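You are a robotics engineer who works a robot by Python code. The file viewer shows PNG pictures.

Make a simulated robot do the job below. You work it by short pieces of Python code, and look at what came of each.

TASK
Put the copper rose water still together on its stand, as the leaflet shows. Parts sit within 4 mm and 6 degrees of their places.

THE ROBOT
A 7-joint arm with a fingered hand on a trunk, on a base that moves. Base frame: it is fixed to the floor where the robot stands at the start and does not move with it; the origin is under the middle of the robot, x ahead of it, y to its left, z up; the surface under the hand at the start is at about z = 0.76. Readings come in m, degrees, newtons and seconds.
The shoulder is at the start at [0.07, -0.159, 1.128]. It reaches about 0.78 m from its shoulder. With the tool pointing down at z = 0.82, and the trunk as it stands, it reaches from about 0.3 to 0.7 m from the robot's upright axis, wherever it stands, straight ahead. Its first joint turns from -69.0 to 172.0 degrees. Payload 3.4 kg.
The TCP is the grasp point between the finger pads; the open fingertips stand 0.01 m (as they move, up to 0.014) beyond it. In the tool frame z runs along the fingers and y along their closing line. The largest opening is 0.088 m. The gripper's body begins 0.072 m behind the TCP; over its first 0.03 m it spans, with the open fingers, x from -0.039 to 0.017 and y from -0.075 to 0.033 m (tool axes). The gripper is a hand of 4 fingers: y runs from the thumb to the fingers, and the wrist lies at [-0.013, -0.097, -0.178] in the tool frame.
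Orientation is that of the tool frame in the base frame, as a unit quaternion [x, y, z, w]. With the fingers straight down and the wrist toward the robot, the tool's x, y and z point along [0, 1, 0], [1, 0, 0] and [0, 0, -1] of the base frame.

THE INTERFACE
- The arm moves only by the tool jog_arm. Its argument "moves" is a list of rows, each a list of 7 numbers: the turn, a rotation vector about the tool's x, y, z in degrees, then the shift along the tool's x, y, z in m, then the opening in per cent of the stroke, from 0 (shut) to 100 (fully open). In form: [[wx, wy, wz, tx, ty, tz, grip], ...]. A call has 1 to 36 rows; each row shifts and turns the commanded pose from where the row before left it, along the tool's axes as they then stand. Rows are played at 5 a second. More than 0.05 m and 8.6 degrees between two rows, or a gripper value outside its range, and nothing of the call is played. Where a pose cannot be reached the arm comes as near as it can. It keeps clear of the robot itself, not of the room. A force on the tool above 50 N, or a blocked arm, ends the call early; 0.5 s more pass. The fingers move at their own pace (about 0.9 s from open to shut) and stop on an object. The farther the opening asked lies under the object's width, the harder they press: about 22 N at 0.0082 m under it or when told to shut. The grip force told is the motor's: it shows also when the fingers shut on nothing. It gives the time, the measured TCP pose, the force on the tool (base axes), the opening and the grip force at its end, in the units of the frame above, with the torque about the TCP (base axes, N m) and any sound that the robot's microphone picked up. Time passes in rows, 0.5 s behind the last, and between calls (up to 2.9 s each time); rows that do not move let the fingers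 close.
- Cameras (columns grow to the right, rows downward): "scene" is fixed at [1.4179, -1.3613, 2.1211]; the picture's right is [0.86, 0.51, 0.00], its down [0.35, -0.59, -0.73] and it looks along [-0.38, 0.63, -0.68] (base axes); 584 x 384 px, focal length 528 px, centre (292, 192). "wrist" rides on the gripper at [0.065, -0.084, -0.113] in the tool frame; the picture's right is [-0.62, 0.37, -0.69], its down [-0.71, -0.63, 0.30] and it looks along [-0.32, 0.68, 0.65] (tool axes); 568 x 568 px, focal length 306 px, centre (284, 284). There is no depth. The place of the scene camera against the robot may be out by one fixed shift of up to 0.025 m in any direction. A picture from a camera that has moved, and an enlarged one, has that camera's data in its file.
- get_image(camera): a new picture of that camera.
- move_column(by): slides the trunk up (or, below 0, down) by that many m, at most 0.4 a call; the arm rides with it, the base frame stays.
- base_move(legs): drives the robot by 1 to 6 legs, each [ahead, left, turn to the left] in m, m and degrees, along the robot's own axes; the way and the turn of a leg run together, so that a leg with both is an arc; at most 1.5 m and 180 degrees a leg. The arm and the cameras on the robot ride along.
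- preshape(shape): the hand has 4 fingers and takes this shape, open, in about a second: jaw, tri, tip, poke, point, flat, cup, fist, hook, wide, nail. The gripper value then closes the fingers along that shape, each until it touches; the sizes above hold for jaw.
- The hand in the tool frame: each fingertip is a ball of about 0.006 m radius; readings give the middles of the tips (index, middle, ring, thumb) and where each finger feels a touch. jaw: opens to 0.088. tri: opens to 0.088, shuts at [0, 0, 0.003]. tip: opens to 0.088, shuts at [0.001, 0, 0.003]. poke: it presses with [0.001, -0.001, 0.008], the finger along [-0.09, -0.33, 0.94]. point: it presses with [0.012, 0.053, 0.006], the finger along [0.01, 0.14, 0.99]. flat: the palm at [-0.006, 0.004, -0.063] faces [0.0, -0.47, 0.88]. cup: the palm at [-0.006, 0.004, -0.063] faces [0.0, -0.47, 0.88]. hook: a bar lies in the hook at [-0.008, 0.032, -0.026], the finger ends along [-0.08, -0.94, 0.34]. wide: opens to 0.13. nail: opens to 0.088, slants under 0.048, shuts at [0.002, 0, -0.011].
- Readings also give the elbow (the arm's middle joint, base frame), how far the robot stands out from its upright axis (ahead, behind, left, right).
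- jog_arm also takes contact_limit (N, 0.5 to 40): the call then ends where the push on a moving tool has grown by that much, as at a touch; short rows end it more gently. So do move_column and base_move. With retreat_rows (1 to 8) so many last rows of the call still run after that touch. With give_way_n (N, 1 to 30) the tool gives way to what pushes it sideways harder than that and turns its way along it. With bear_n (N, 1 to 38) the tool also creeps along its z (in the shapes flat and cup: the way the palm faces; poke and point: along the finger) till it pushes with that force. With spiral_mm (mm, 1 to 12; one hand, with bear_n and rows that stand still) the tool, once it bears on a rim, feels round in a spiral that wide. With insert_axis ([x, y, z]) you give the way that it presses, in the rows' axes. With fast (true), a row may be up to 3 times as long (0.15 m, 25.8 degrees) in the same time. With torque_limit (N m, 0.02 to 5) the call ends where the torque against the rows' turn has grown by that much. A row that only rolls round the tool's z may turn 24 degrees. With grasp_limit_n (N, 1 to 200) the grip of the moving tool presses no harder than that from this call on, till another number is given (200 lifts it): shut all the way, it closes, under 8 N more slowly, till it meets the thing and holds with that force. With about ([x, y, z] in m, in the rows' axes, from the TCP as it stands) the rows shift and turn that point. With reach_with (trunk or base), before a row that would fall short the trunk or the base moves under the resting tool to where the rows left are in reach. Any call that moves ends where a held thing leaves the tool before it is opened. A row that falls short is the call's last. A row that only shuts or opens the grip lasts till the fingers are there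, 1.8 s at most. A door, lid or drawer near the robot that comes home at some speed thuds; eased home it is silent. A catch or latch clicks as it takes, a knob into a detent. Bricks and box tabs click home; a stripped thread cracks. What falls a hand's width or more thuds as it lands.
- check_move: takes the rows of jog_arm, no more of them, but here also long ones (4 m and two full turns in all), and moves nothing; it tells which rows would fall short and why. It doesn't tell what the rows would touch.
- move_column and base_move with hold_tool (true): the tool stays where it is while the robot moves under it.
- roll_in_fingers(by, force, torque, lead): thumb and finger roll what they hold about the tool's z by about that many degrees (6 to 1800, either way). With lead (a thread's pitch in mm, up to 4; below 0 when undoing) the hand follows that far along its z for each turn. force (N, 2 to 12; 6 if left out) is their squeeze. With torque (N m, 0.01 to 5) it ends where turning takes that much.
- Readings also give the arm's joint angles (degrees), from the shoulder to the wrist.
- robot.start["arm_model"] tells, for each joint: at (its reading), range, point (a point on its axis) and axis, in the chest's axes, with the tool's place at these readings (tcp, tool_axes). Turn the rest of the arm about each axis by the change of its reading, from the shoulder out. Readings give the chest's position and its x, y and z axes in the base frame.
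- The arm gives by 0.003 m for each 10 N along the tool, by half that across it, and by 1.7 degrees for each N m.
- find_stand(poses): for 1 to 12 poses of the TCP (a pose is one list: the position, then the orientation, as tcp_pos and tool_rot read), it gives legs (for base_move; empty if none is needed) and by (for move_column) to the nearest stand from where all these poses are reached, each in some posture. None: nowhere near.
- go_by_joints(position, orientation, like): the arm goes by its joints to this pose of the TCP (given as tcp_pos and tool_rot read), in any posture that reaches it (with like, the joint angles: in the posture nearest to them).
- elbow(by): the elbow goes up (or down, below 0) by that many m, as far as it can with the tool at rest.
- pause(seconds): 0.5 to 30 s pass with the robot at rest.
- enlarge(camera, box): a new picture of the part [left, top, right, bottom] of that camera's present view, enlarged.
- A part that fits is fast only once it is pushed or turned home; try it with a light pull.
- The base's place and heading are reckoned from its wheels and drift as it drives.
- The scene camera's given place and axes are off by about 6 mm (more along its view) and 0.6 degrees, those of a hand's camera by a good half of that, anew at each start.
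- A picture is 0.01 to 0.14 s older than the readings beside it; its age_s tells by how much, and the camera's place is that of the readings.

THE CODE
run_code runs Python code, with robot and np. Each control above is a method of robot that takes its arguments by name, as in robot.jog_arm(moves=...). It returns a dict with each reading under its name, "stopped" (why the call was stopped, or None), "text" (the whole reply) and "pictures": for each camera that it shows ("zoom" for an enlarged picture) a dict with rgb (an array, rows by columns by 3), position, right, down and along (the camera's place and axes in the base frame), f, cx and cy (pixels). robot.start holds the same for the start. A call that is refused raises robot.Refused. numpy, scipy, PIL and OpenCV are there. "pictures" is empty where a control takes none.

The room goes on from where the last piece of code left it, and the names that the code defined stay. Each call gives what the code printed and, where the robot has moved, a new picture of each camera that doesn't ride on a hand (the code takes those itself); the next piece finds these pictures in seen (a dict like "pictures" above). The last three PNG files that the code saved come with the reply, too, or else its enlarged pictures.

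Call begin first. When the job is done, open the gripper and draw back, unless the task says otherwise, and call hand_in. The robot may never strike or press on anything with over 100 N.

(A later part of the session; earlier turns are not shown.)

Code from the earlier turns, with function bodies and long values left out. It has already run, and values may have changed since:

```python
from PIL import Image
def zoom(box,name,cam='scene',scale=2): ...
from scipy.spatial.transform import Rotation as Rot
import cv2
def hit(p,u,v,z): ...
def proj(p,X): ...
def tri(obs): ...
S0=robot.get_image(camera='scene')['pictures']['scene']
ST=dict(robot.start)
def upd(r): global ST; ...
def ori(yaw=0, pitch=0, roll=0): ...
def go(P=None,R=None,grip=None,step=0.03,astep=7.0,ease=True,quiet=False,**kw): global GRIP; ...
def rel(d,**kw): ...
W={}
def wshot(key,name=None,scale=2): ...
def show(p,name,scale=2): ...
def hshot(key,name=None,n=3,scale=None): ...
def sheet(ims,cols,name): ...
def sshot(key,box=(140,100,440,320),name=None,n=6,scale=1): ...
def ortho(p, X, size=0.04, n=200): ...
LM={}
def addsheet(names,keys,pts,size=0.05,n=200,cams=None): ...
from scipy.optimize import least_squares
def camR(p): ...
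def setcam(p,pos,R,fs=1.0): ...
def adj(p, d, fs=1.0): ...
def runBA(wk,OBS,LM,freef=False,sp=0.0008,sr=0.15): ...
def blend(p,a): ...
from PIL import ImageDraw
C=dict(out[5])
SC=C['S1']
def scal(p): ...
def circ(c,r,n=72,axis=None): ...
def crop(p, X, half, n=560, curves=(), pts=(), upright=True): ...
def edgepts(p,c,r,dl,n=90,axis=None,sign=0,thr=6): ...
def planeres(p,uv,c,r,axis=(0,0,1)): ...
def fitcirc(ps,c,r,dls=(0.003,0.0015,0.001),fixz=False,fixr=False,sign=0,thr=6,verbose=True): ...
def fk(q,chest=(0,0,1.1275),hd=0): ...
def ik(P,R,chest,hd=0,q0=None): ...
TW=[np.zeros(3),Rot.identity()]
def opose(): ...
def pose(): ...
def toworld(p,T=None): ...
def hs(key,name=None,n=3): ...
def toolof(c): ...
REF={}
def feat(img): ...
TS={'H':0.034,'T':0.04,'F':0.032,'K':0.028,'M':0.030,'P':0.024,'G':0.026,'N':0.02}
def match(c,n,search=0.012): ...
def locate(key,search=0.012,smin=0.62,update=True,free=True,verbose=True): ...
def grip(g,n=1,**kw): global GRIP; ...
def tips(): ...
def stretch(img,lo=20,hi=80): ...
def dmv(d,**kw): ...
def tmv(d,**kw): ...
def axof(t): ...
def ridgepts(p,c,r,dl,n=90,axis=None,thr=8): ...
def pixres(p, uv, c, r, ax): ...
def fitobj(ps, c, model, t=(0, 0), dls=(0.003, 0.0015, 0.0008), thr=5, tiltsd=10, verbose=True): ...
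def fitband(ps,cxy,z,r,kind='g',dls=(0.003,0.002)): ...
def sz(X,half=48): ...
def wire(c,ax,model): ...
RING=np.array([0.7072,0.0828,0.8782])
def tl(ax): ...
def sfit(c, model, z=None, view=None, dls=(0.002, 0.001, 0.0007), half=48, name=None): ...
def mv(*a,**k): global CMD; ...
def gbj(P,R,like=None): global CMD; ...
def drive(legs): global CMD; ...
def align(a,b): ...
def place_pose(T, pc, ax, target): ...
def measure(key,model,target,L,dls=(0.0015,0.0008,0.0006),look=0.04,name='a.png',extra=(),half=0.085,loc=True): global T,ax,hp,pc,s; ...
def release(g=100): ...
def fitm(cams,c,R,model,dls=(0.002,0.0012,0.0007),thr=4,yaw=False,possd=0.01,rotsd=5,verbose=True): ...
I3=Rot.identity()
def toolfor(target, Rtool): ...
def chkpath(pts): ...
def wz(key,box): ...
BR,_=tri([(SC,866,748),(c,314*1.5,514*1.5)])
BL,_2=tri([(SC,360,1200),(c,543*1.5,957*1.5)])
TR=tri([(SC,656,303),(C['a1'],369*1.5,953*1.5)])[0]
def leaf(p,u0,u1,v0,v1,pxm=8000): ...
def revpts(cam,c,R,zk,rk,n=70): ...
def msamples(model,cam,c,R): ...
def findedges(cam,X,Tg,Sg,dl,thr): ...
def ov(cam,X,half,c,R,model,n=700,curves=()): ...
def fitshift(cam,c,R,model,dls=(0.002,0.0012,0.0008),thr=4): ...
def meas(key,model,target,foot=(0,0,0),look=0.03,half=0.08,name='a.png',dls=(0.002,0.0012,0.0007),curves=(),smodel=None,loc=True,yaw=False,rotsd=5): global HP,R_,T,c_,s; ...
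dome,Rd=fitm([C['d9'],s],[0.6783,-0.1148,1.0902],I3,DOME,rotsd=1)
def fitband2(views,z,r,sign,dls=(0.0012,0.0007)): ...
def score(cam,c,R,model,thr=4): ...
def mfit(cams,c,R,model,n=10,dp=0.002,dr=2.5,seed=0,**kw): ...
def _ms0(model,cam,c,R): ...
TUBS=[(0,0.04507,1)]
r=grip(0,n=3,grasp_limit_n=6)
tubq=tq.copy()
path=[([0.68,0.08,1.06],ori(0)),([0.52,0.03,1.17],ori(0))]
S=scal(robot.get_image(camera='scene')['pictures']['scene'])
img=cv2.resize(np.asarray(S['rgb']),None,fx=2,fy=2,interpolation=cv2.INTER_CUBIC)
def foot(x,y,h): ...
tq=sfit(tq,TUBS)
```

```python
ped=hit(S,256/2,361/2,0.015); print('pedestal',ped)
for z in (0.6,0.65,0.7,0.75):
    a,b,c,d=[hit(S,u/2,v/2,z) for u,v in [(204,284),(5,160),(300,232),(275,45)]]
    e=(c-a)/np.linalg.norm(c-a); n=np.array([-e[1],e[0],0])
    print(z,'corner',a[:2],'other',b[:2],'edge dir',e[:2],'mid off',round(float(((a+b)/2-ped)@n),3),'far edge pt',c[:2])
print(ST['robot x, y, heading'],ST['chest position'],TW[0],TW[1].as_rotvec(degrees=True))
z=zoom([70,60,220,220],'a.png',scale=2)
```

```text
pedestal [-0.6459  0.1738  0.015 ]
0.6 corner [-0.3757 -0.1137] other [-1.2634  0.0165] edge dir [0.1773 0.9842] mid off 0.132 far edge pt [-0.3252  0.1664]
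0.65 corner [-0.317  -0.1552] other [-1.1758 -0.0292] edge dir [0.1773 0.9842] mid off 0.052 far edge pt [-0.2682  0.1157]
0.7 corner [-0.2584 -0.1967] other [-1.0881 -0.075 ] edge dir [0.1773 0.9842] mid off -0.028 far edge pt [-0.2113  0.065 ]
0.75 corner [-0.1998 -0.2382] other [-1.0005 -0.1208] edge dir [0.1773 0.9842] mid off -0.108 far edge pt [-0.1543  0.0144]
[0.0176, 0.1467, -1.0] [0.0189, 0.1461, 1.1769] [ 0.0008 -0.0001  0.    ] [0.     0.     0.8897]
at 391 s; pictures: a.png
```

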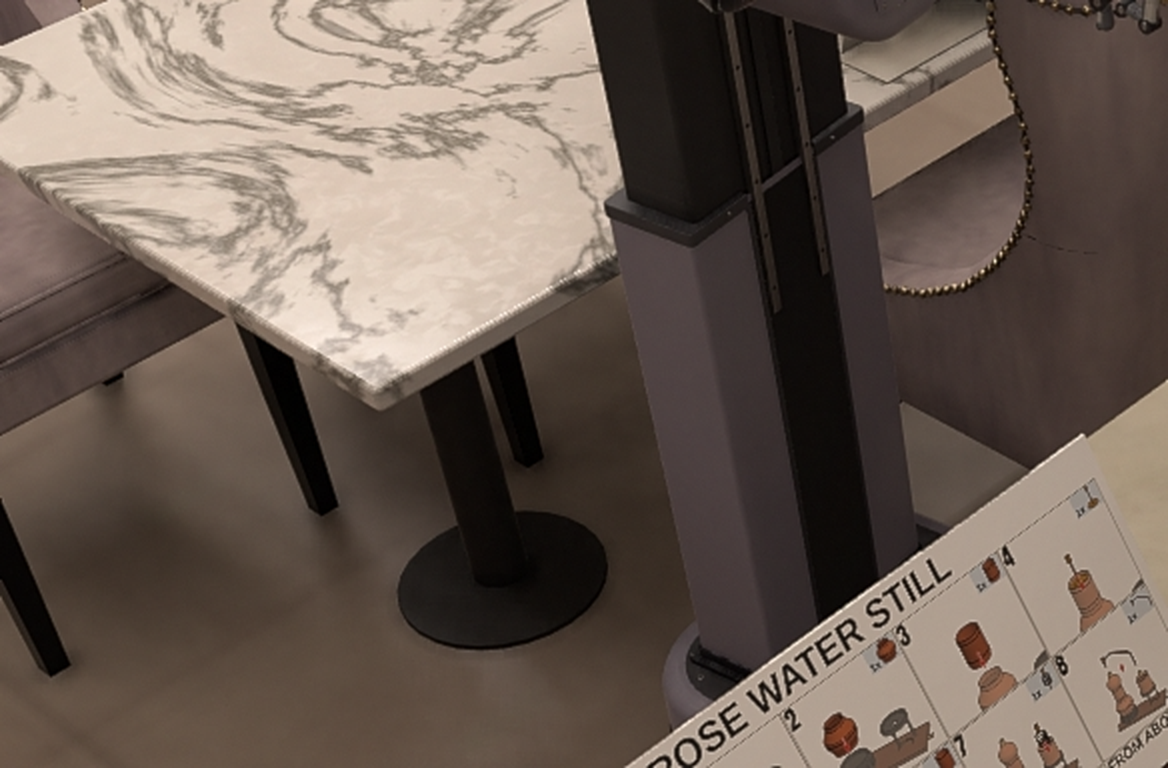

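```python
drive([[0.06,0,0],[-0.05,-0.55,0],[0,-0.50,0]])
def basepose():
    x,y,h=ST['robot x, y, heading']; P=TW[1].apply([x,y,0])+TW[0]; return P[0],P[1],h+TW[1].as_rotvec(degrees=True)[2]
print(basepose(),pose()[0])
upd(robot.pause(seconds=0.5))
hs('f1','a.png')
```

```text
base [-0.0064, -0.885, -2.3] None [0.524, 0.249, 0.237, 0.438]
(np.float64(0.00817453291364892), np.float64(-0.8851285947986187), np.float64(-1.4103353389509397)) [ 0.473  -1.0414  1.1898]
at 398 s; pictures: scene, a.png
```

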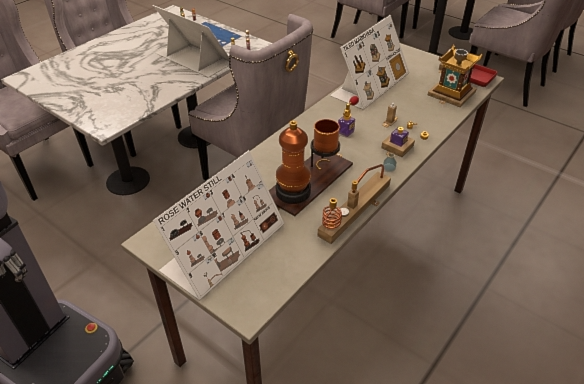

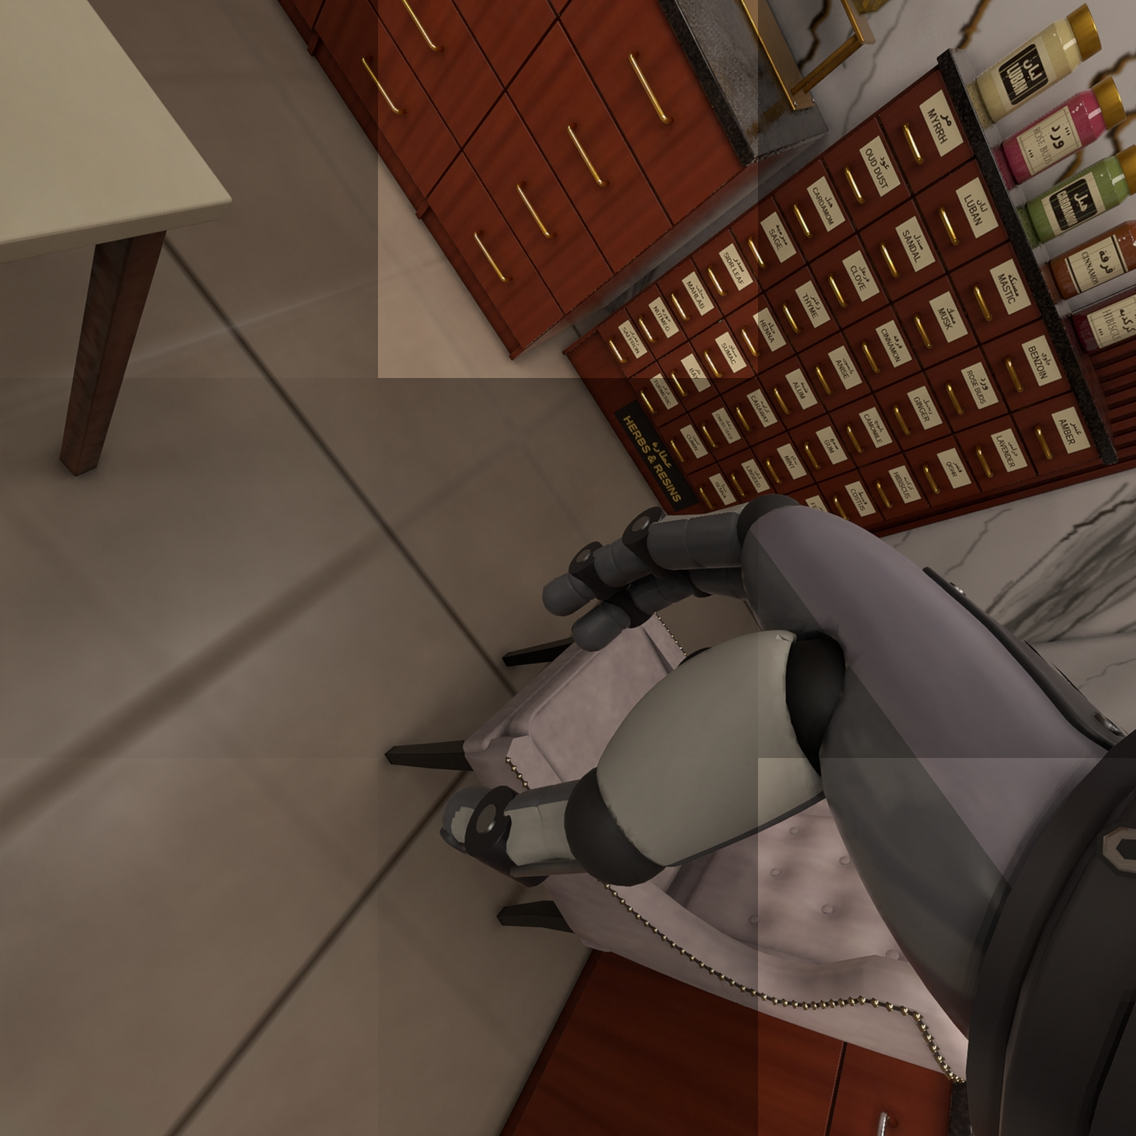

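```python
c=C['f1']
for n,(u,v,z) in dict(tabcorner=(231,201,.76),tabedge=(0,243,.76),leg=(78,476,0),chairleg=(386,755,0),chairleg2=(503,660,0),seat=(464,742,0.36),seatb=(470,745,0.40),cab=(512,360,0),herb=(563,352,0)).items(): print(n,hit(c,u*1.5,v*1.5,z))
print('true corner',hit(C['d3'],529*1.5,604*1.5,.76),'leg',hit(SC,(110+492/1168*252.5-36.25-140)*6,(220+690/768*164-100)*6,0))
S=scal(seen['scene']); print('estop',hit(S,91,327,0.225))
Image.new('RGB',(8,8)).save('a.png')
```

```text
tabcorner [ 0.8711 -0.7181  0.76  ]
tabedge [ 0.6731 -0.6866  0.76  ]
leg [ 0.8187 -0.6782  0.    ]
chairleg [ 0.7816 -1.4611  0.    ]
chairleg2 [ 1.1518 -1.5777  0.    ]
seat [ 0.7767 -1.4318  0.36  ]
seatb [ 0.7639 -1.4249  0.4   ]
cab [ 1.9308 -1.0568  0.    ]
herb [ 2.1611 -1.1545  0.    ]
true corner [ 0.8792 -0.7161  0.76  ] leg [ 0.4022 -0.6187  0.    ]
estop [ 0.0733 -0.7451  0.225 ]
at 398 s; pictures: a.png
```

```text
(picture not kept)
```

```python
def goto(x,y,h):
    bx,by,bh=basepose(); a=np.radians(bh); d=np.array([x-bx,y-by]); dh=(h-bh+180)%360-180
    legs=[[float(d@[np.cos(a),np.sin(a)]),float(d@[-np.sin(a),np.cos(a)]),0]]
    if abs(dh)>0.5: legs.append([0,0,float(dh)])
    r=drive(legs); print(np.round(basepose(),3)); return r
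goto(0.03,-0.947,-8.3)
goto(0.50,-1.016,-8.3)
upd(robot.pause(seconds=0.5)); c=hs('f2','a.png',n=1)
z=zoom([60,230,330,384],'b.png',scale=1.5)
```

```text
base [0.0159, -0.945, -9.3] None [0.524, 0.238, 0.259, 0.441]
[ 0.031 -0.945 -8.41 ]
base [0.4779, -1.0179, -9.5] None [0.523, 0.256, 0.258, 0.44]
[ 0.494 -1.01  -8.61 ]
at 403 s; pictures: scene, a.png, b.png
```

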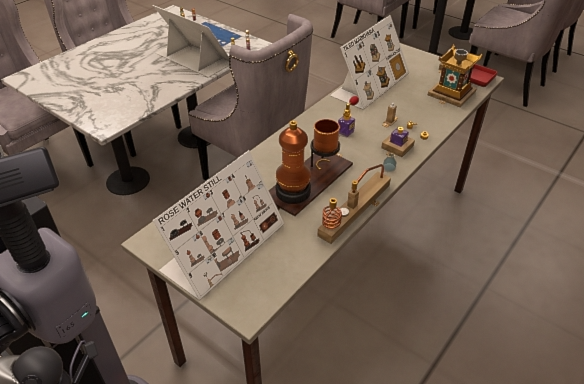

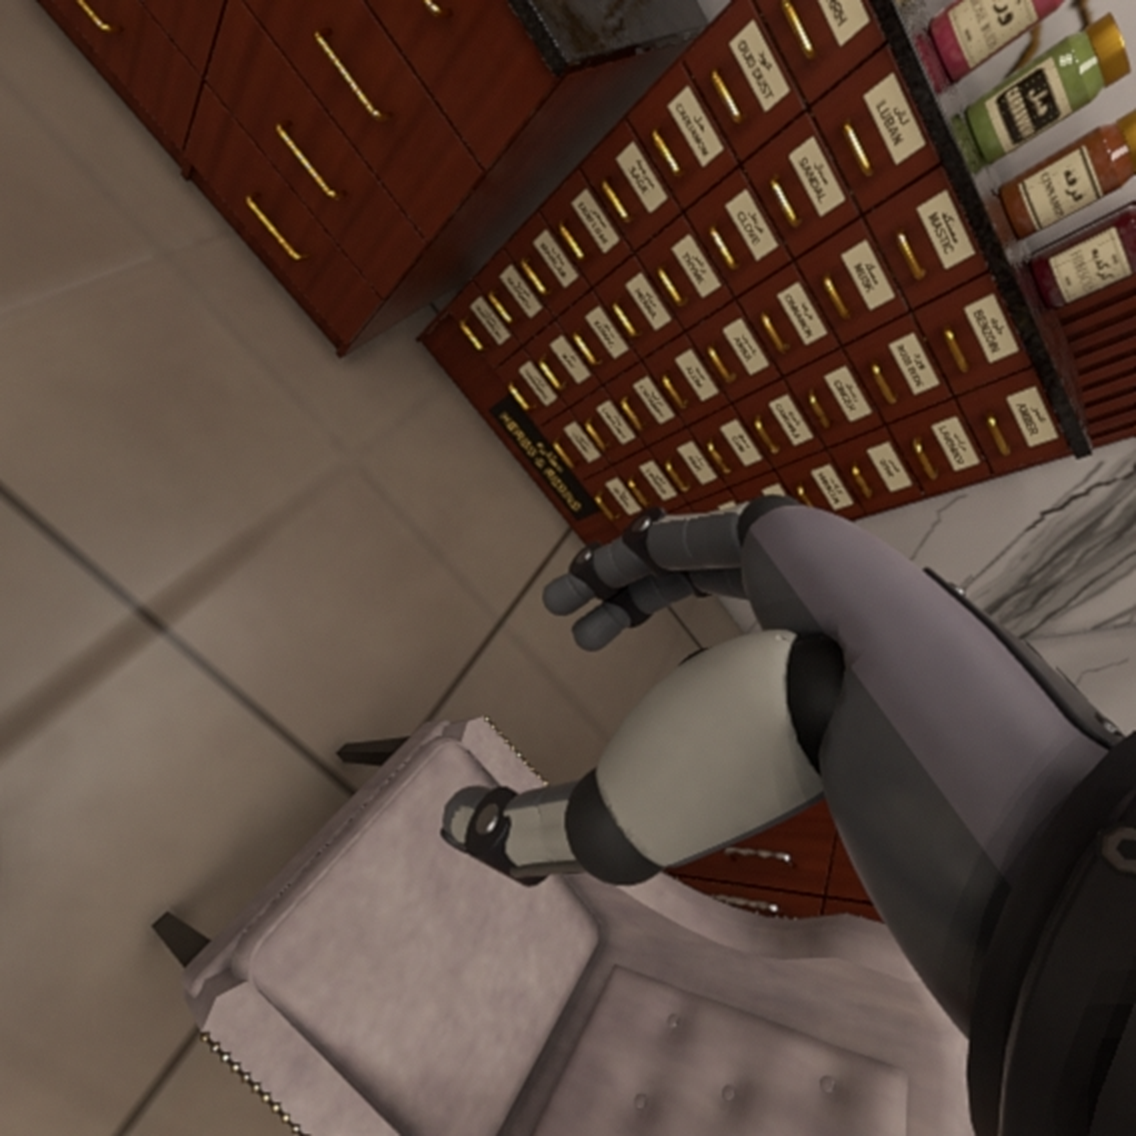

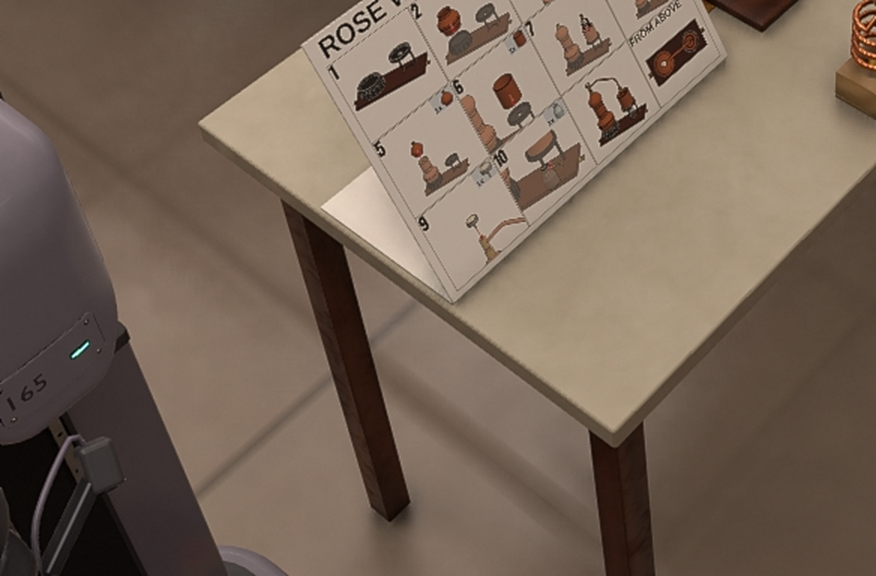

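```python
for n,(u,v,z) in dict(chairleg=(154,922,0),chairleg2=(338,752,0),seat=(186,990,0.38),cab=(340,356,0)).items(): print(n,hit(c,u/2,v/2,z))
sy=hit(c,186/2,990/2,0.38)[1]; assert -1.47<sy<-1.37
goto(1.30,-1.12,-8.3)
goto(1.36,-0.92,-8.3)
drive([[0,0,90],[0,0,90]]); print(np.round(basepose(),3),pose()[0])
Image.new('RGB',(8,8)).save('a.png')
```

```text
chairleg [ 0.7737 -1.4594  0.    ]
chairleg2 [ 1.142  -1.5823  0.    ]
seat [ 0.7538 -1.4449  0.38  ]
cab [ 1.9262 -1.0721  0.    ]
base [1.2624, -1.1509, -11.0] None [0.525, 0.249, 0.258, 0.44]
[  1.281  -1.131 -10.11 ]
base [1.3489, -0.9366, -9.6] None [0.524, 0.239, 0.258, 0.44]
[ 1.364 -0.916 -8.71 ]
base [1.3476, -0.9447, 176.2] None [0.525, 0.252, 0.254, 0.44]
[  1.363  -0.924 177.09 ] [ 0.9065 -0.7541  1.1897]
at 418 s; pictures: scene, a.png
```

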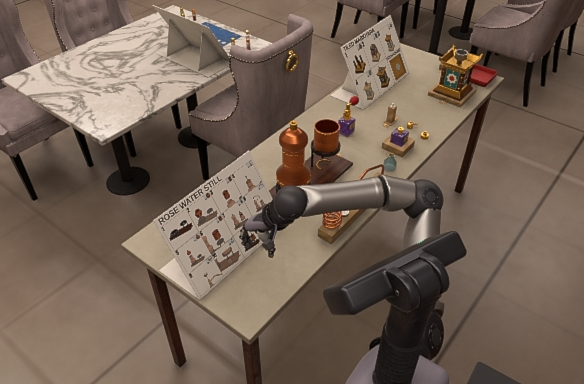

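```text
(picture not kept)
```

```python
S=scal(seen['scene']); print(proj(S,pose()[0]))
upd(robot.pause(seconds=0.5)); c=hs('f3')
def marks(c,name,scale=2/3):
    im=Image.fromarray(c['rgb']); d=ImageDraw.Draw(im)
    for n,X in {**LM,'BR':BR,'BL':BL,'TR':TR,'dome':dome}.items():
        if (X-c['position'])@c['along']>0:
            u,v=proj(c,X); d.ellipse([u-6,v-6,u+6,v+6],outline='lime',width=2); d.text((u+8,v-6),n,fill='cyan',font_size=24)
    im.resize((int(im.width*scale),int(im.height*scale)),Image.LANCZOS).save(name)
marks(c,'a.png')
```

```text
[239.5207 254.8821]
at 419 s; pictures: scene, a.png
```

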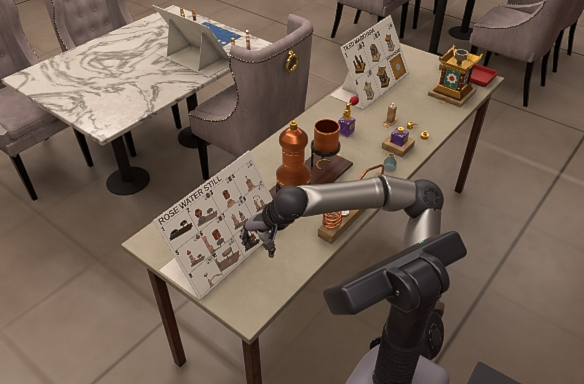

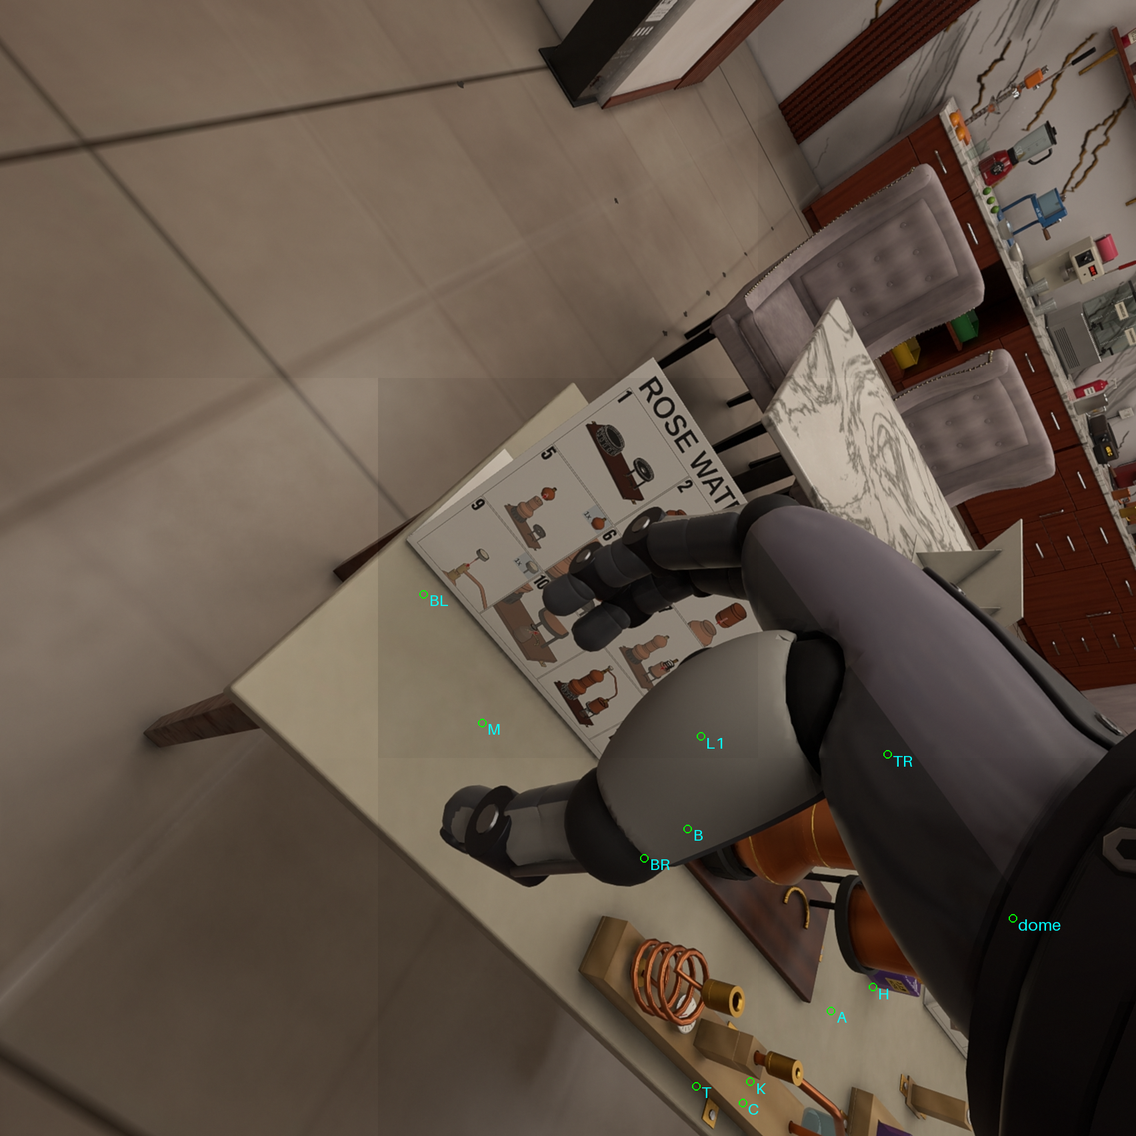

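```python
def rough(key,pts):
    c=toworld(W[key]['odo']); o0=c['position']
    def mk(x):
        Rz=Rot.from_euler('z',x[2]); return [o0+[x[0],x[1],0]-Rz.apply(o0),Rz]
    o=least_squares(lambda x:np.concatenate([proj(toworld(c,mk(x)),X)-uv for X,uv in pts]),np.zeros(3)); T=mk(o.x)
    print('rough',o.x[:2],np.degrees(o.x[2]),np.round(o.fun,1)); TW[0]=T[1].apply(TW[0])+T[0]; TW[1]=T[1]*TW[1]; C[key]=toworld(W[key]['odo'])
k=1.5
rough('f3',[(BL,np.array([407,540])*k),(np.array([0.8792,-0.7161,.76]),np.array([230,688])*k),(LM['K'],np.array([736,1001])*k),(LM['P'],np.array([797,1072])*k)])
print(np.round(basepose(),3))
goto(1.36,-0.25,171.7)
print(pose()[0]); upd(robot.pause(seconds=0.5)); c=hs('f4'); marks(c,'a.png')
```

```text
rough [0.025  0.0392] -2.217073654516042 [-6.5  0.3  4.6 -1.1  0.2  0.6 -0.1  0.7]
[  1.384  -0.899 174.873]
base [1.3073, -0.313, 172.2] None [0.523, 0.24, 0.259, 0.442]
[  1.358  -0.267 170.873]
[ 0.9263 -0.0419  1.1896]
at 423 s; pictures: scene, a.png
```

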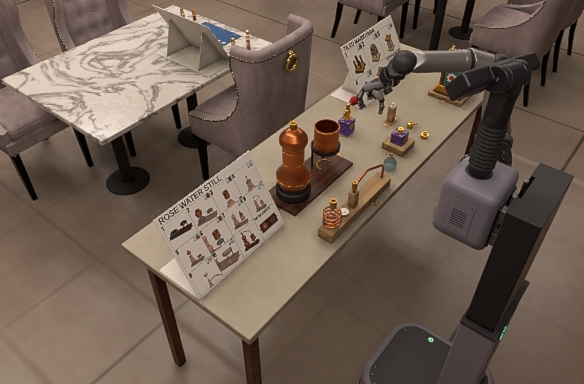

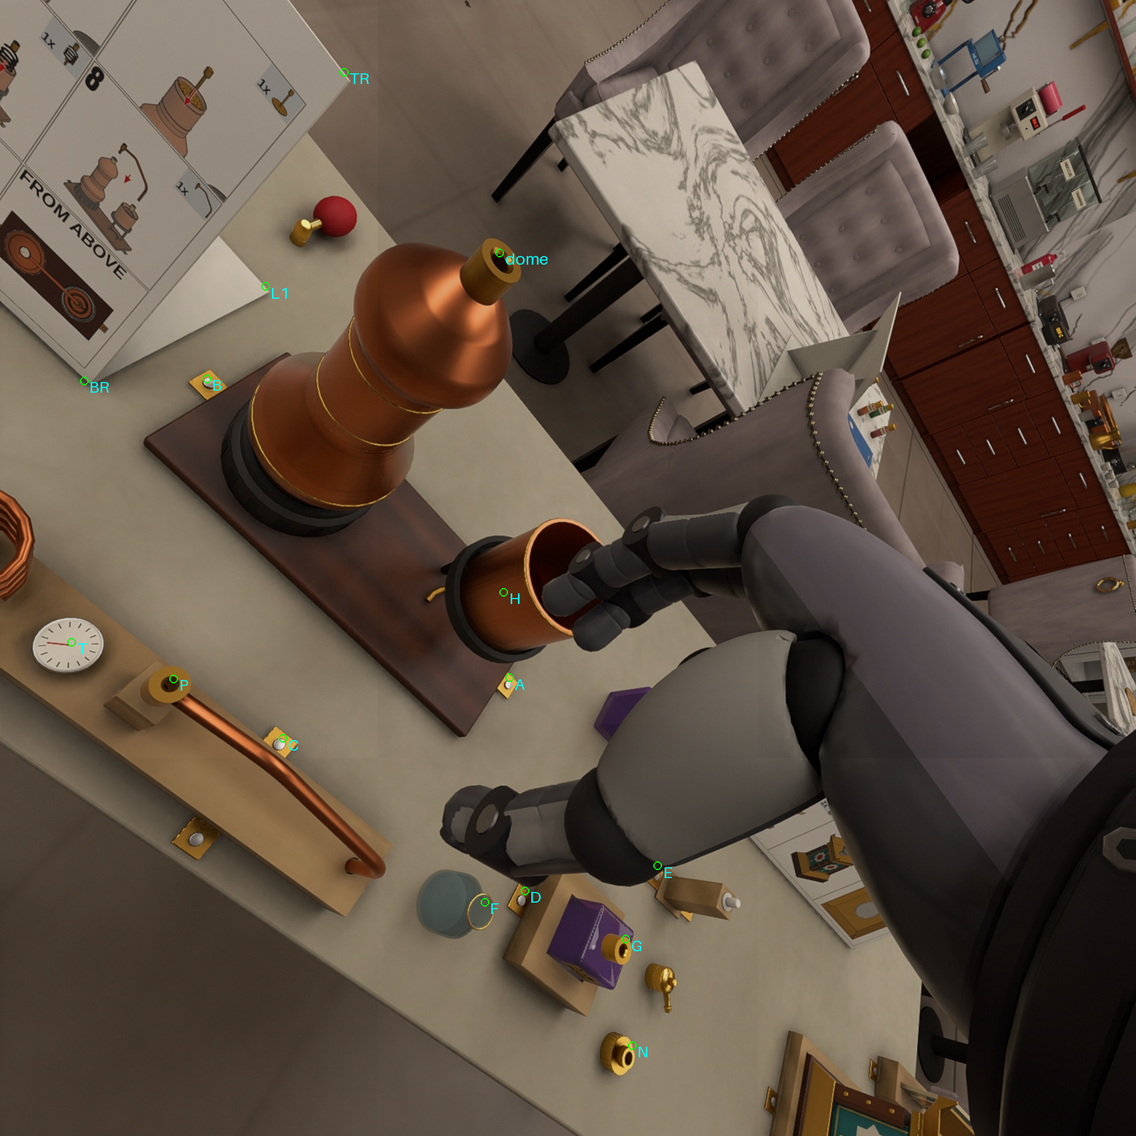

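```python
locate('f4',search=0.02,smin=0.55); locate('f4',search=0.006,smin=0.55)
LM['C2']=hit(C['f4'],196*1.5,839*1.5,0.764); print(LM['C2'],tri([(C['f4'],196*1.5,839*1.5),(SC,1417,616.5)]))
LM['M']=dome.copy(); REF['M']=[C['d9'],C['f4']]
names=['A','B','C','C2','D','L1','T','P','F','G','N','M']
def lmsheet(key,names,name,size=0.04):
    ims=[]
    for n in names:
        im=ortho(C[key],LM[n],size,200).copy(); cv2.drawMarker(im,(100,100),(0,255,0),cv2.MARKER_CROSS,8,1); ims.append(Image.fromarray(im))
    sheet(ims,6,name)
lmsheet('f4',names,'a.png')
```

```text
matches {'A': (0.58, [np.float64(8.6), np.float64(2.3)]), 'B': (0.6, [np.float64(3.9), np.float64(3.4)]), 'L1': (0.76, [np.float64(1.4), np.float64(5.5)]), 'T': (0.67, [np.float64(2.4), np.float64(0.5)]), 'P': (0.56, [np.float64(3.4), np.float64(0.1)]), 'F': (0.69, [np.float64(7.7), np.float64(0.2)]), 'G': (0.77, [np.float64(9.7), np.float64(0.6)]), 'N': (0.74, [np.float64(10.7), np.float64(-0.4)])}
shift mm [-2.63  0.9 ] yaw 0.77 noise [ 0.11 -0.04 -0.11] [0.04 0.   0.03] res {'A': 1.7, 'B': 3.0, 'L1': 0.6, 'T': 1.0, 'P': 0.5, 'F': 0.3, 'G': 0.4, 'N': 0.9}
matches {'A': (0.58, [np.float64(1.8), np.float64(-0.3)]), 'B': (0.6, [np.float64(2.4), np.float64(-0.0)]), 'L1': (0.76, [np.float64(0.4), np.float64(0.5)]), 'T': (0.69, [np.float64(0.0), np.float64(0.4)]), 'P': (0.56, [np.float64(0.4), np.float64(0.1)]), 'F': (0.69, [np.float64(0.5), np.float64(0.4)]), 'G': (0.77, [np.float64(0.5), np.float64(0.6)]), 'N': (0.74, [np.float64(-0.1), np.float64(0.6)])}
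shift mm [ 0.01 -0.  ] yaw 0.005 noise [ 0.13 -0.05 -0.14] [0.04 0.   0.04] res {'A': 1.6, 'B': 2.9, 'L1': 0.5, 'T': 1.0, 'P': 0.5, 'F': 0.3, 'G': 0.4, 'N': 0.9}
[ 0.9693 -0.0014  0.764 ] (array([ 0.9695, -0.0012,  0.7638]), [array([-0.1,  0.5]), array([-0.4, -0. ])])
at 423 s; pictures: a.png
```

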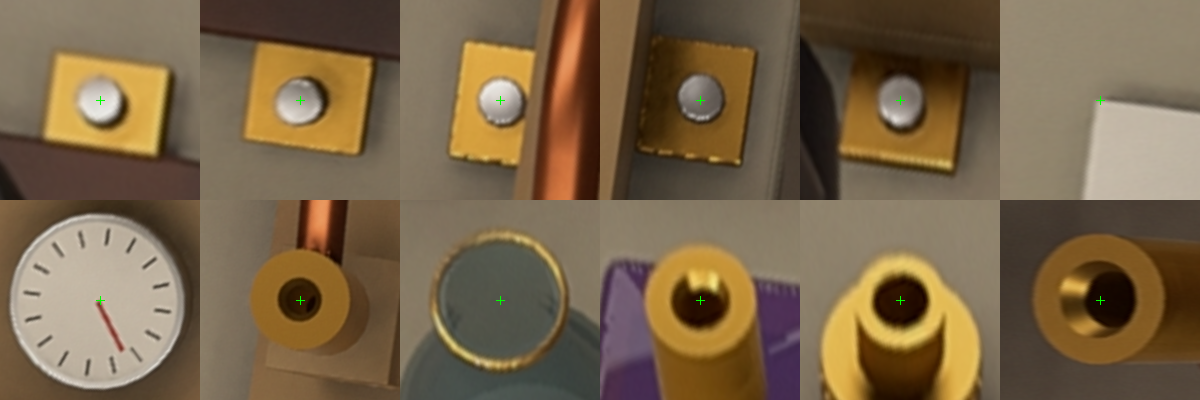

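```python
for n in ['A','B','C','C2','D']: REF[n]=[C['f4']]
for n in ['L1','T','P','F','G','N']: REF[n]=[C['f4']]+REF[n][:2]
ACTIVE=['A','B','C','C2','D','L1','T','P','K','F','G','N','M']; TS['M']=0.03
YAW=171.7
gbj([0.93,-0.17,1.10],ori(YAW,-5),like=[165,0,0,115,0,-20,0])
upd(robot.pause(seconds=0.5)); hs('g1'); locate('g1'); CMD=toolof(C['g1'])
path=[([0.97,-0.17,0.97],ori(YAW+10,0))]
assert chkpath(path); mv(*path[0],hold=3)
hs('g2','a.png'); locate('g2',free=False)
K=LM['K']
sheet([crop(C[k],K-[0,0,0.07],0.085,560,curves=[circ(K,0.012,36),circ(K-[0,0,0.03],0.012,36),circ(K-[0,0,0.12],0.012,36),circ(K-[0,0,0.1255],0.012,36)])['im'] for k in ['g1','g2','S1','b2','a8','f3']],3,'b.png')
```

```text
gbj [ 0.9303 -0.1702  1.0998] [146.2, 30.4, 53.0, 121.4, -83.3, -59.5, 82.2] [1.1251, -0.0002, 1.379] None
matches {'B': (0.65, [np.float64(0.0), np.float64(-0.8)]), 'C2': (0.68, [np.float64(-0.1), np.float64(-1.0)]), 'L1': (0.86, [np.float64(-0.3), np.float64(-0.2)]), 'T': (0.83, [np.float64(-0.1), np.float64(0.1)]), 'P': (0.66, [np.float64(-0.1), np.float64(0.0)]), 'F': (0.64, [np.float64(-0.4), np.float64(-0.1)]), 'G': (0.73, [np.float64(-0.4), np.float64(-0.6)]), 'N': (0.81, [np.float64(-0.8), np.float64(-0.3)])}
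shift mm [-0.04 -0.15] yaw -0.05 noise [-0.02  0.01  0.02] [-0.02  0.01 -0.02] res {'B': 0.8, 'C2': 1.6, 'L1': 0.4, 'T': 0.5, 'P': 0.2, 'F': 0.2, 'G': 0.1, 'N': 0.2}
t 427.8 world [ 0.9687 -0.1703  0.9699] err [-1.3 -0.3 -0.1] deg 0.26 F [0.12, 0.09, -0.21] T [0.01, -0.01, -0.01] open 0.0522 gf 0.0 q [134, 30, 41, 138, -126, -51, 110] stop None
    ["joints allow a turn about the tool's z of: [140.0, -170.0]"]
matches {'B': (0.62, [np.float64(-0.1), np.float64(0.1)]), 'L1': (0.84, [np.float64(-1.2), np.float64(0.8)]), 'T': (0.78, [np.float64(-1.0), np.float64(0.3)]), 'F': (0.67, [np.float64(-0.7), np.float64(0.7)])}
shift mm [ 0.44 -0.02] yaw 0.008 noise [-0.17  0.23 -0.27] [ 0.03 -0.03  0.  ] res {'B': 1.2, 'L1': 0.6, 'T': 0.6, 'F': 0.0}
at 428 s; pictures: scene, a.png, b.png
```

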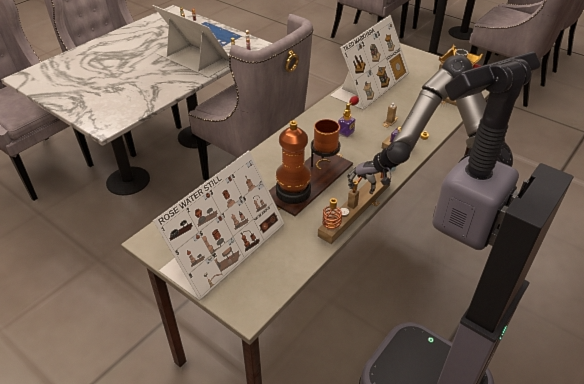

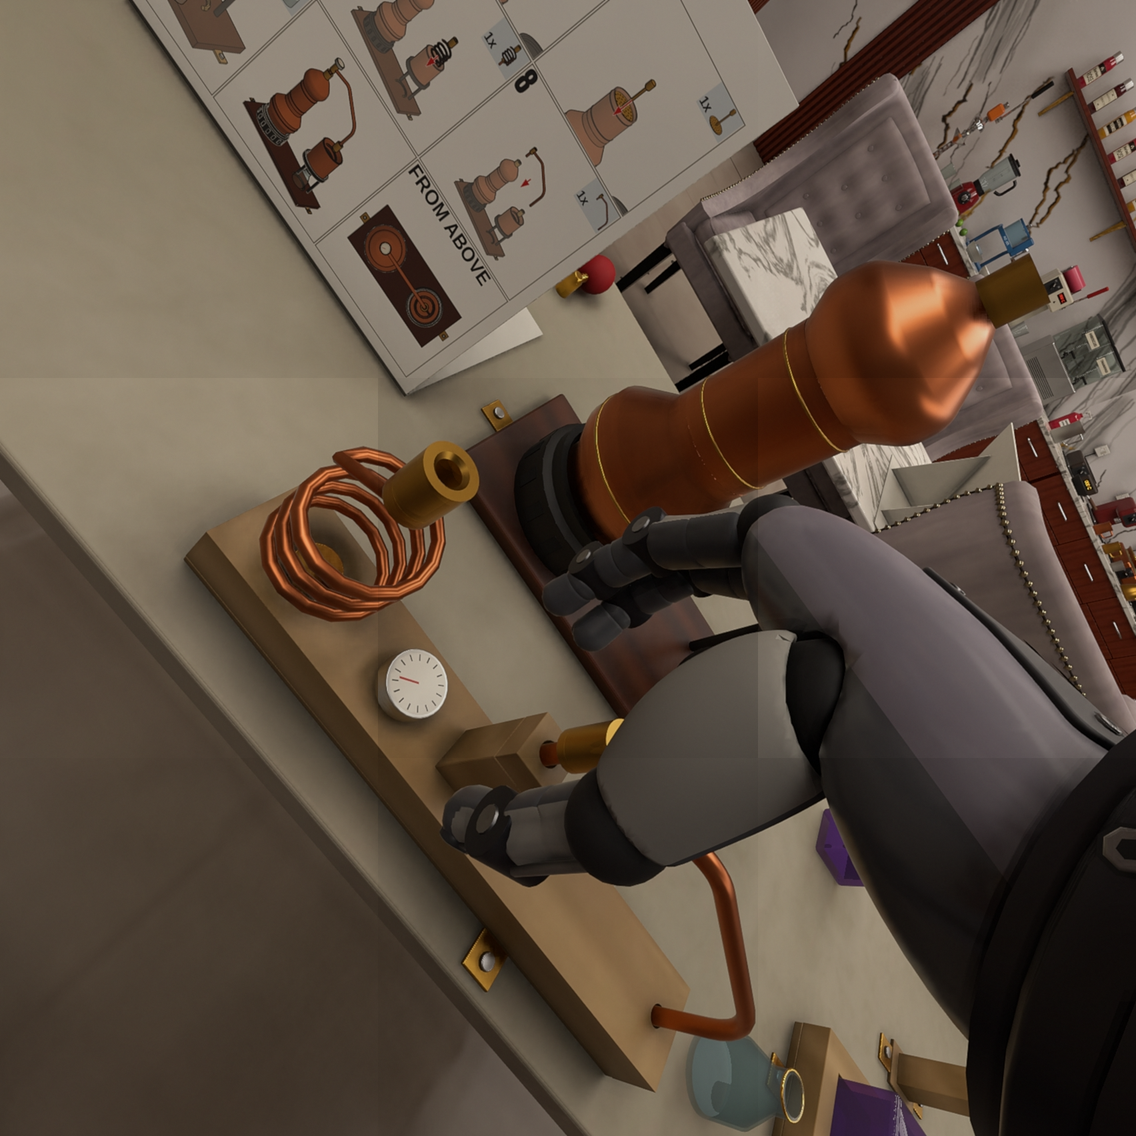

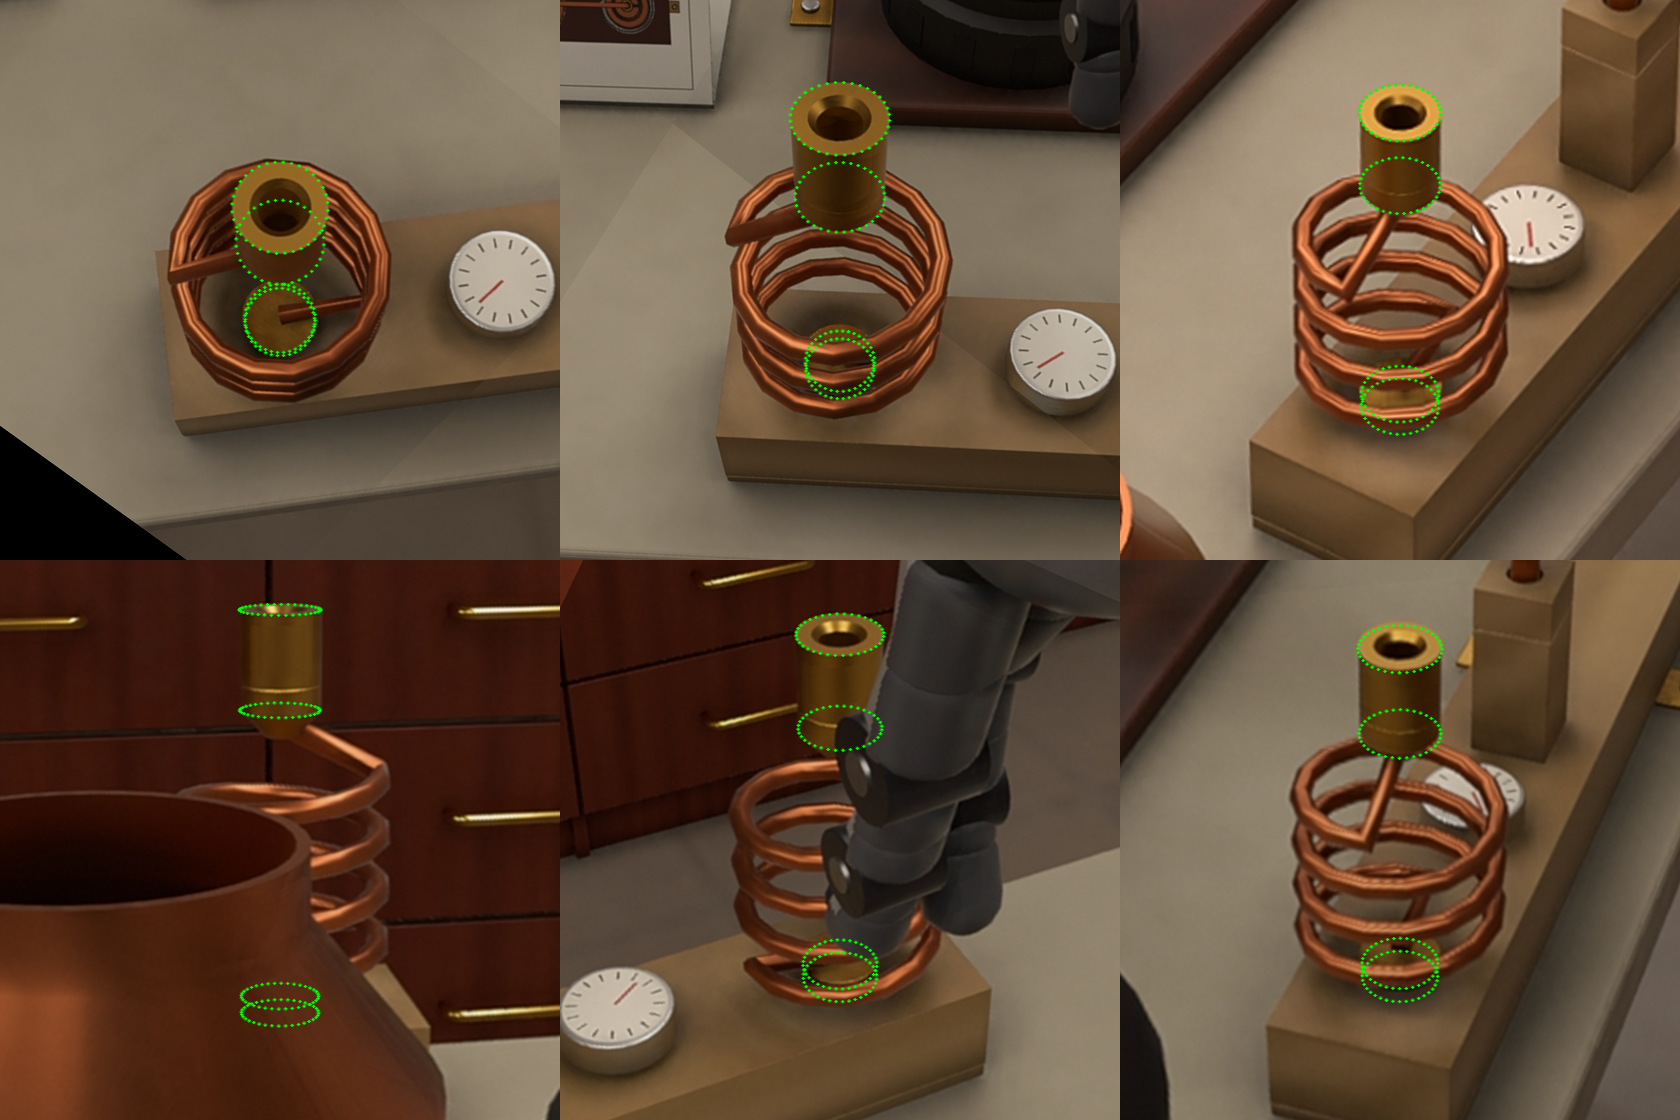

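```python
CMD=toolof(C['g2']); mv([0.95,-0.2,1.08],ori(YAW),quiet=True)
goto(1.33,-0.15,basepose()[2])
def helix(N,rh,z0,pitch,rt=0.003,a0=-98.3):
    t=np.arange(int(3.5*N)+1)/N; a=np.radians(a0-360*t); V=np.c_[rh*np.cos(a),rh*np.sin(a),z0-pitch*t]
    return ('tube',V,rt)
_msA=msamples
def msamples(model,cam,c,R):
    out=[]
    for ii,m in enumerate(model):
        if m[0]=='tube':
            V=c+R.apply(m[1]); fr=m[3] if len(m)>3 else (0.3,0.7)
            A=np.vstack([V[:-1]*(1-f)+V[1:]*f for f in fr]); az=np.vstack([V[1:]-V[:-1]]*len(fr)); az/=np.linalg.norm(az,axis=1)[:,None]
            v=cam['position']-A; e1=v-az*(v*az).sum(1)[:,None]; D=np.linalg.norm(e1,axis=1)[:,None]; e1/=D; e2=np.cross(az,e1); k=m[2]/D
            X=np.vstack([A+m[2]*(k*e1+sg*np.sqrt(1-k*k)*e2) for sg in (1,-1)]); out.append((X,np.vstack([az,az]),np.zeros(len(X)),np.full(len(X),ii)))
        else:
            X,Tg,S_,I_=_msA([m],cam,c,R); out.append((X,Tg,S_,I_+ii))
    return tuple(np.concatenate([o[i] for o in out]) for i in range(4))
def fitpar(cams,mk,x0,c,R,dls=(0.0015,0.001,0.0006),thr=4):
    x=np.array(x0,float)
    for dl in dls:
        D=[(cam,)+findedges(cam,*msamples(mk(x),cam,c,R)[:3],dl,thr) for cam in cams]
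        f=lambda y:np.r_[np.concatenate([(((proj(cam,msamples(mk(y),cam,c,R)[0])-E)*nr).sum(1)/sc*1000)[ok] for cam,ok,E,nr,sc in D]),(y-x)*10]
        x=least_squares(f,x,loss='cauchy',f_scale=.15,x_scale=1e-3).x
    return x,sum(score(cam,c,R,mk(x)) for cam in cams)/sum(len(msamples(mk(x),cam,c,R)[0]) for cam in cams)
print('kink',tri([(C['g2'],336*1.5,456*1.5),(SC,1116,709),(C['a2'],192*1.5,362*1.5)])[0]-K)
cams=[C[k] for k in ['g2','S1','a8']]
for N in (12,14,16):
    for pitch in (0.016,0.018):
        x,sc=fitpar(cams,lambda y:[helix(N,*y)],[0.03,-0.049,pitch,0.003],K,I3); print(N,x,round(sc,3))
        if N==12 and pitch==0.016 or sc>best[0]: best=(sc,N,x)
HEL=helix(best[1],*best[2])
sheet([ov(q,K-[0,0,0.07],0.07,K,I3,[HEL],n=560) for q in cams],3,'a.png')
```

```text
base [1.281, -0.2022, 172.1] None [0.471, 0.255, 0.265, 0.331]
[  1.333  -0.15  171.506]
kink [-0.0043 -0.0338 -0.0519]
12 [ 0.031  -0.0522  0.0147  0.003 ] 0.17
12 [ 0.0306 -0.0504  0.017   0.0031] 0.278
14 [ 0.0308 -0.0523  0.0147  0.0028] 0.182
14 [ 0.0303 -0.0505  0.017   0.0031] 0.277
16 [ 0.0305 -0.0524  0.0147  0.0028] 0.19
16 [ 0.0302 -0.0506  0.017   0.0031] 0.302
at 431 s; pictures: scene, a.png
```

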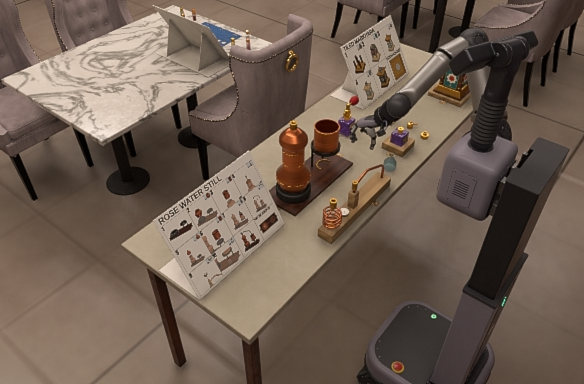

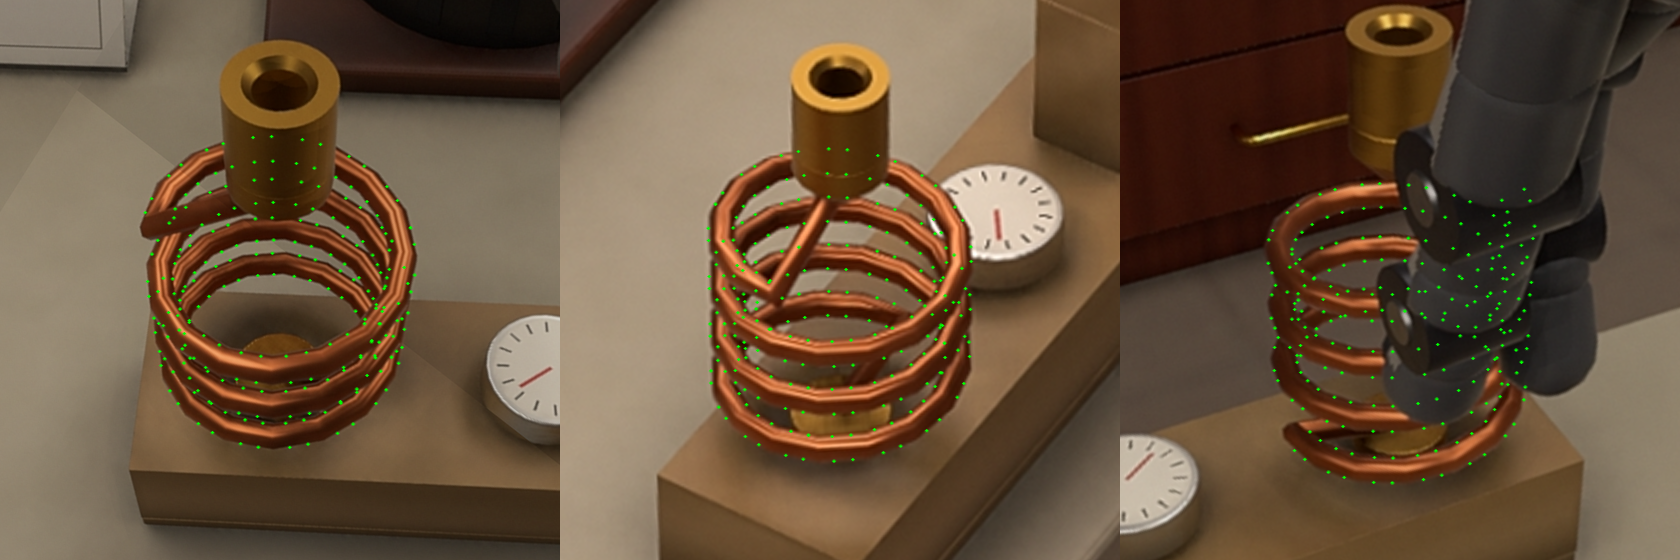

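```python
gbj([0.91,-0.19,1.08],ori(YAW,-5),like=[155,-5,0,110,0,-15,0])
upd(robot.pause(seconds=0.5)); hs('g3'); locate('g3'); CMD=toolof(C['g3'])
path=[([K[0],K[1],0.98],ori(YAW)),([K[0],K[1],0.935],ori(YAW))]
assert chkpath(path)
for P,R in path: mv(P,R,step=0.02,hold=2,grip=60)
CSOCK=[('circ',0,0.012,0,'all'),('cyl',-0.003,-0.026,0.012)]
COIL=CSOCK+[HEL]
hs('g4'); locate('g4',free=False); T=toolof(C['g4']); c_,R_=fitm([C['g4']],K,I3,COIL,rotsd=0.3,dls=(0.0012,0.0007))
d=T[1].inv().apply(c_-[0,0,0.011]-T[0]); print('socket in tool',d*1000)
ov(C['g4'],c_-[0,0,0.05],0.07,c_,R_,COIL).save('a.png')
```

```text
gbj [ 0.9108 -0.1907  1.0806] [154.7, -3.0, 50.9, 110.2, -63.4, -45.4, 89.9] [1.0938, -0.0497, 1.4181] None
matches {'B': (0.64, [np.float64(1.3), np.float64(-0.9)]), 'C2': (0.66, [np.float64(1.8), np.float64(-2.2)]), 'L1': (0.72, [np.float64(0.9), np.float64(0.3)]), 'T': (0.82, [np.float64(1.4), np.float64(-0.9)]), 'F': (0.65, [np.float64(2.4), np.float64(-0.3)]), 'G': (0.64, [np.float64(2.7), np.float64(-0.4)])}
shift mm [-1.07  1.57] yaw 0.166 noise [-0.03  0.01  0.04] [ 0.01 -0.03  0.01] res {'B': 1.1, 'C2': 1.8, 'L1': 0.6, 'T': 0.6, 'F': 0.7, 'G': 0.1}
t 435.0 world [ 0.8949 -0.2236  0.9804] err [-0.  -1.4  0.4] deg 0.26 F [-0.27, 0.39, -0.47] T [-0.01, 0.01, -0.01] open 0.0522 gf 0.1 q [139, -14, 50, 108, -91, -46, 118] stop None
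    ["joints allow a turn about the tool's z of: [0.0, -90.0]"]
t 436.7 world [ 0.8935 -0.2228  0.9349] err [-1.4 -0.6 -0.1] deg 0.11 F [0.1, 0.17, -0.05] T [-0.01, 0.0, 0.01] open 0.0522 gf 0.1 q [126, -12, 50, 106, -104, -52, 124] stop None
    ["joints allow a turn about the tool's z of: [30.0, -150.0]"]
matches {}
too few landmarks
fit [ 0.8941 -0.2217  0.9192] axis deg [-0.12  0.1 ] [[(31, 0.04), (22, 0.06), (191, 0.26)]]
socket in tool [-0.2978 -0.0348 25.9124]
at 437 s; pictures: scene, a.png
```

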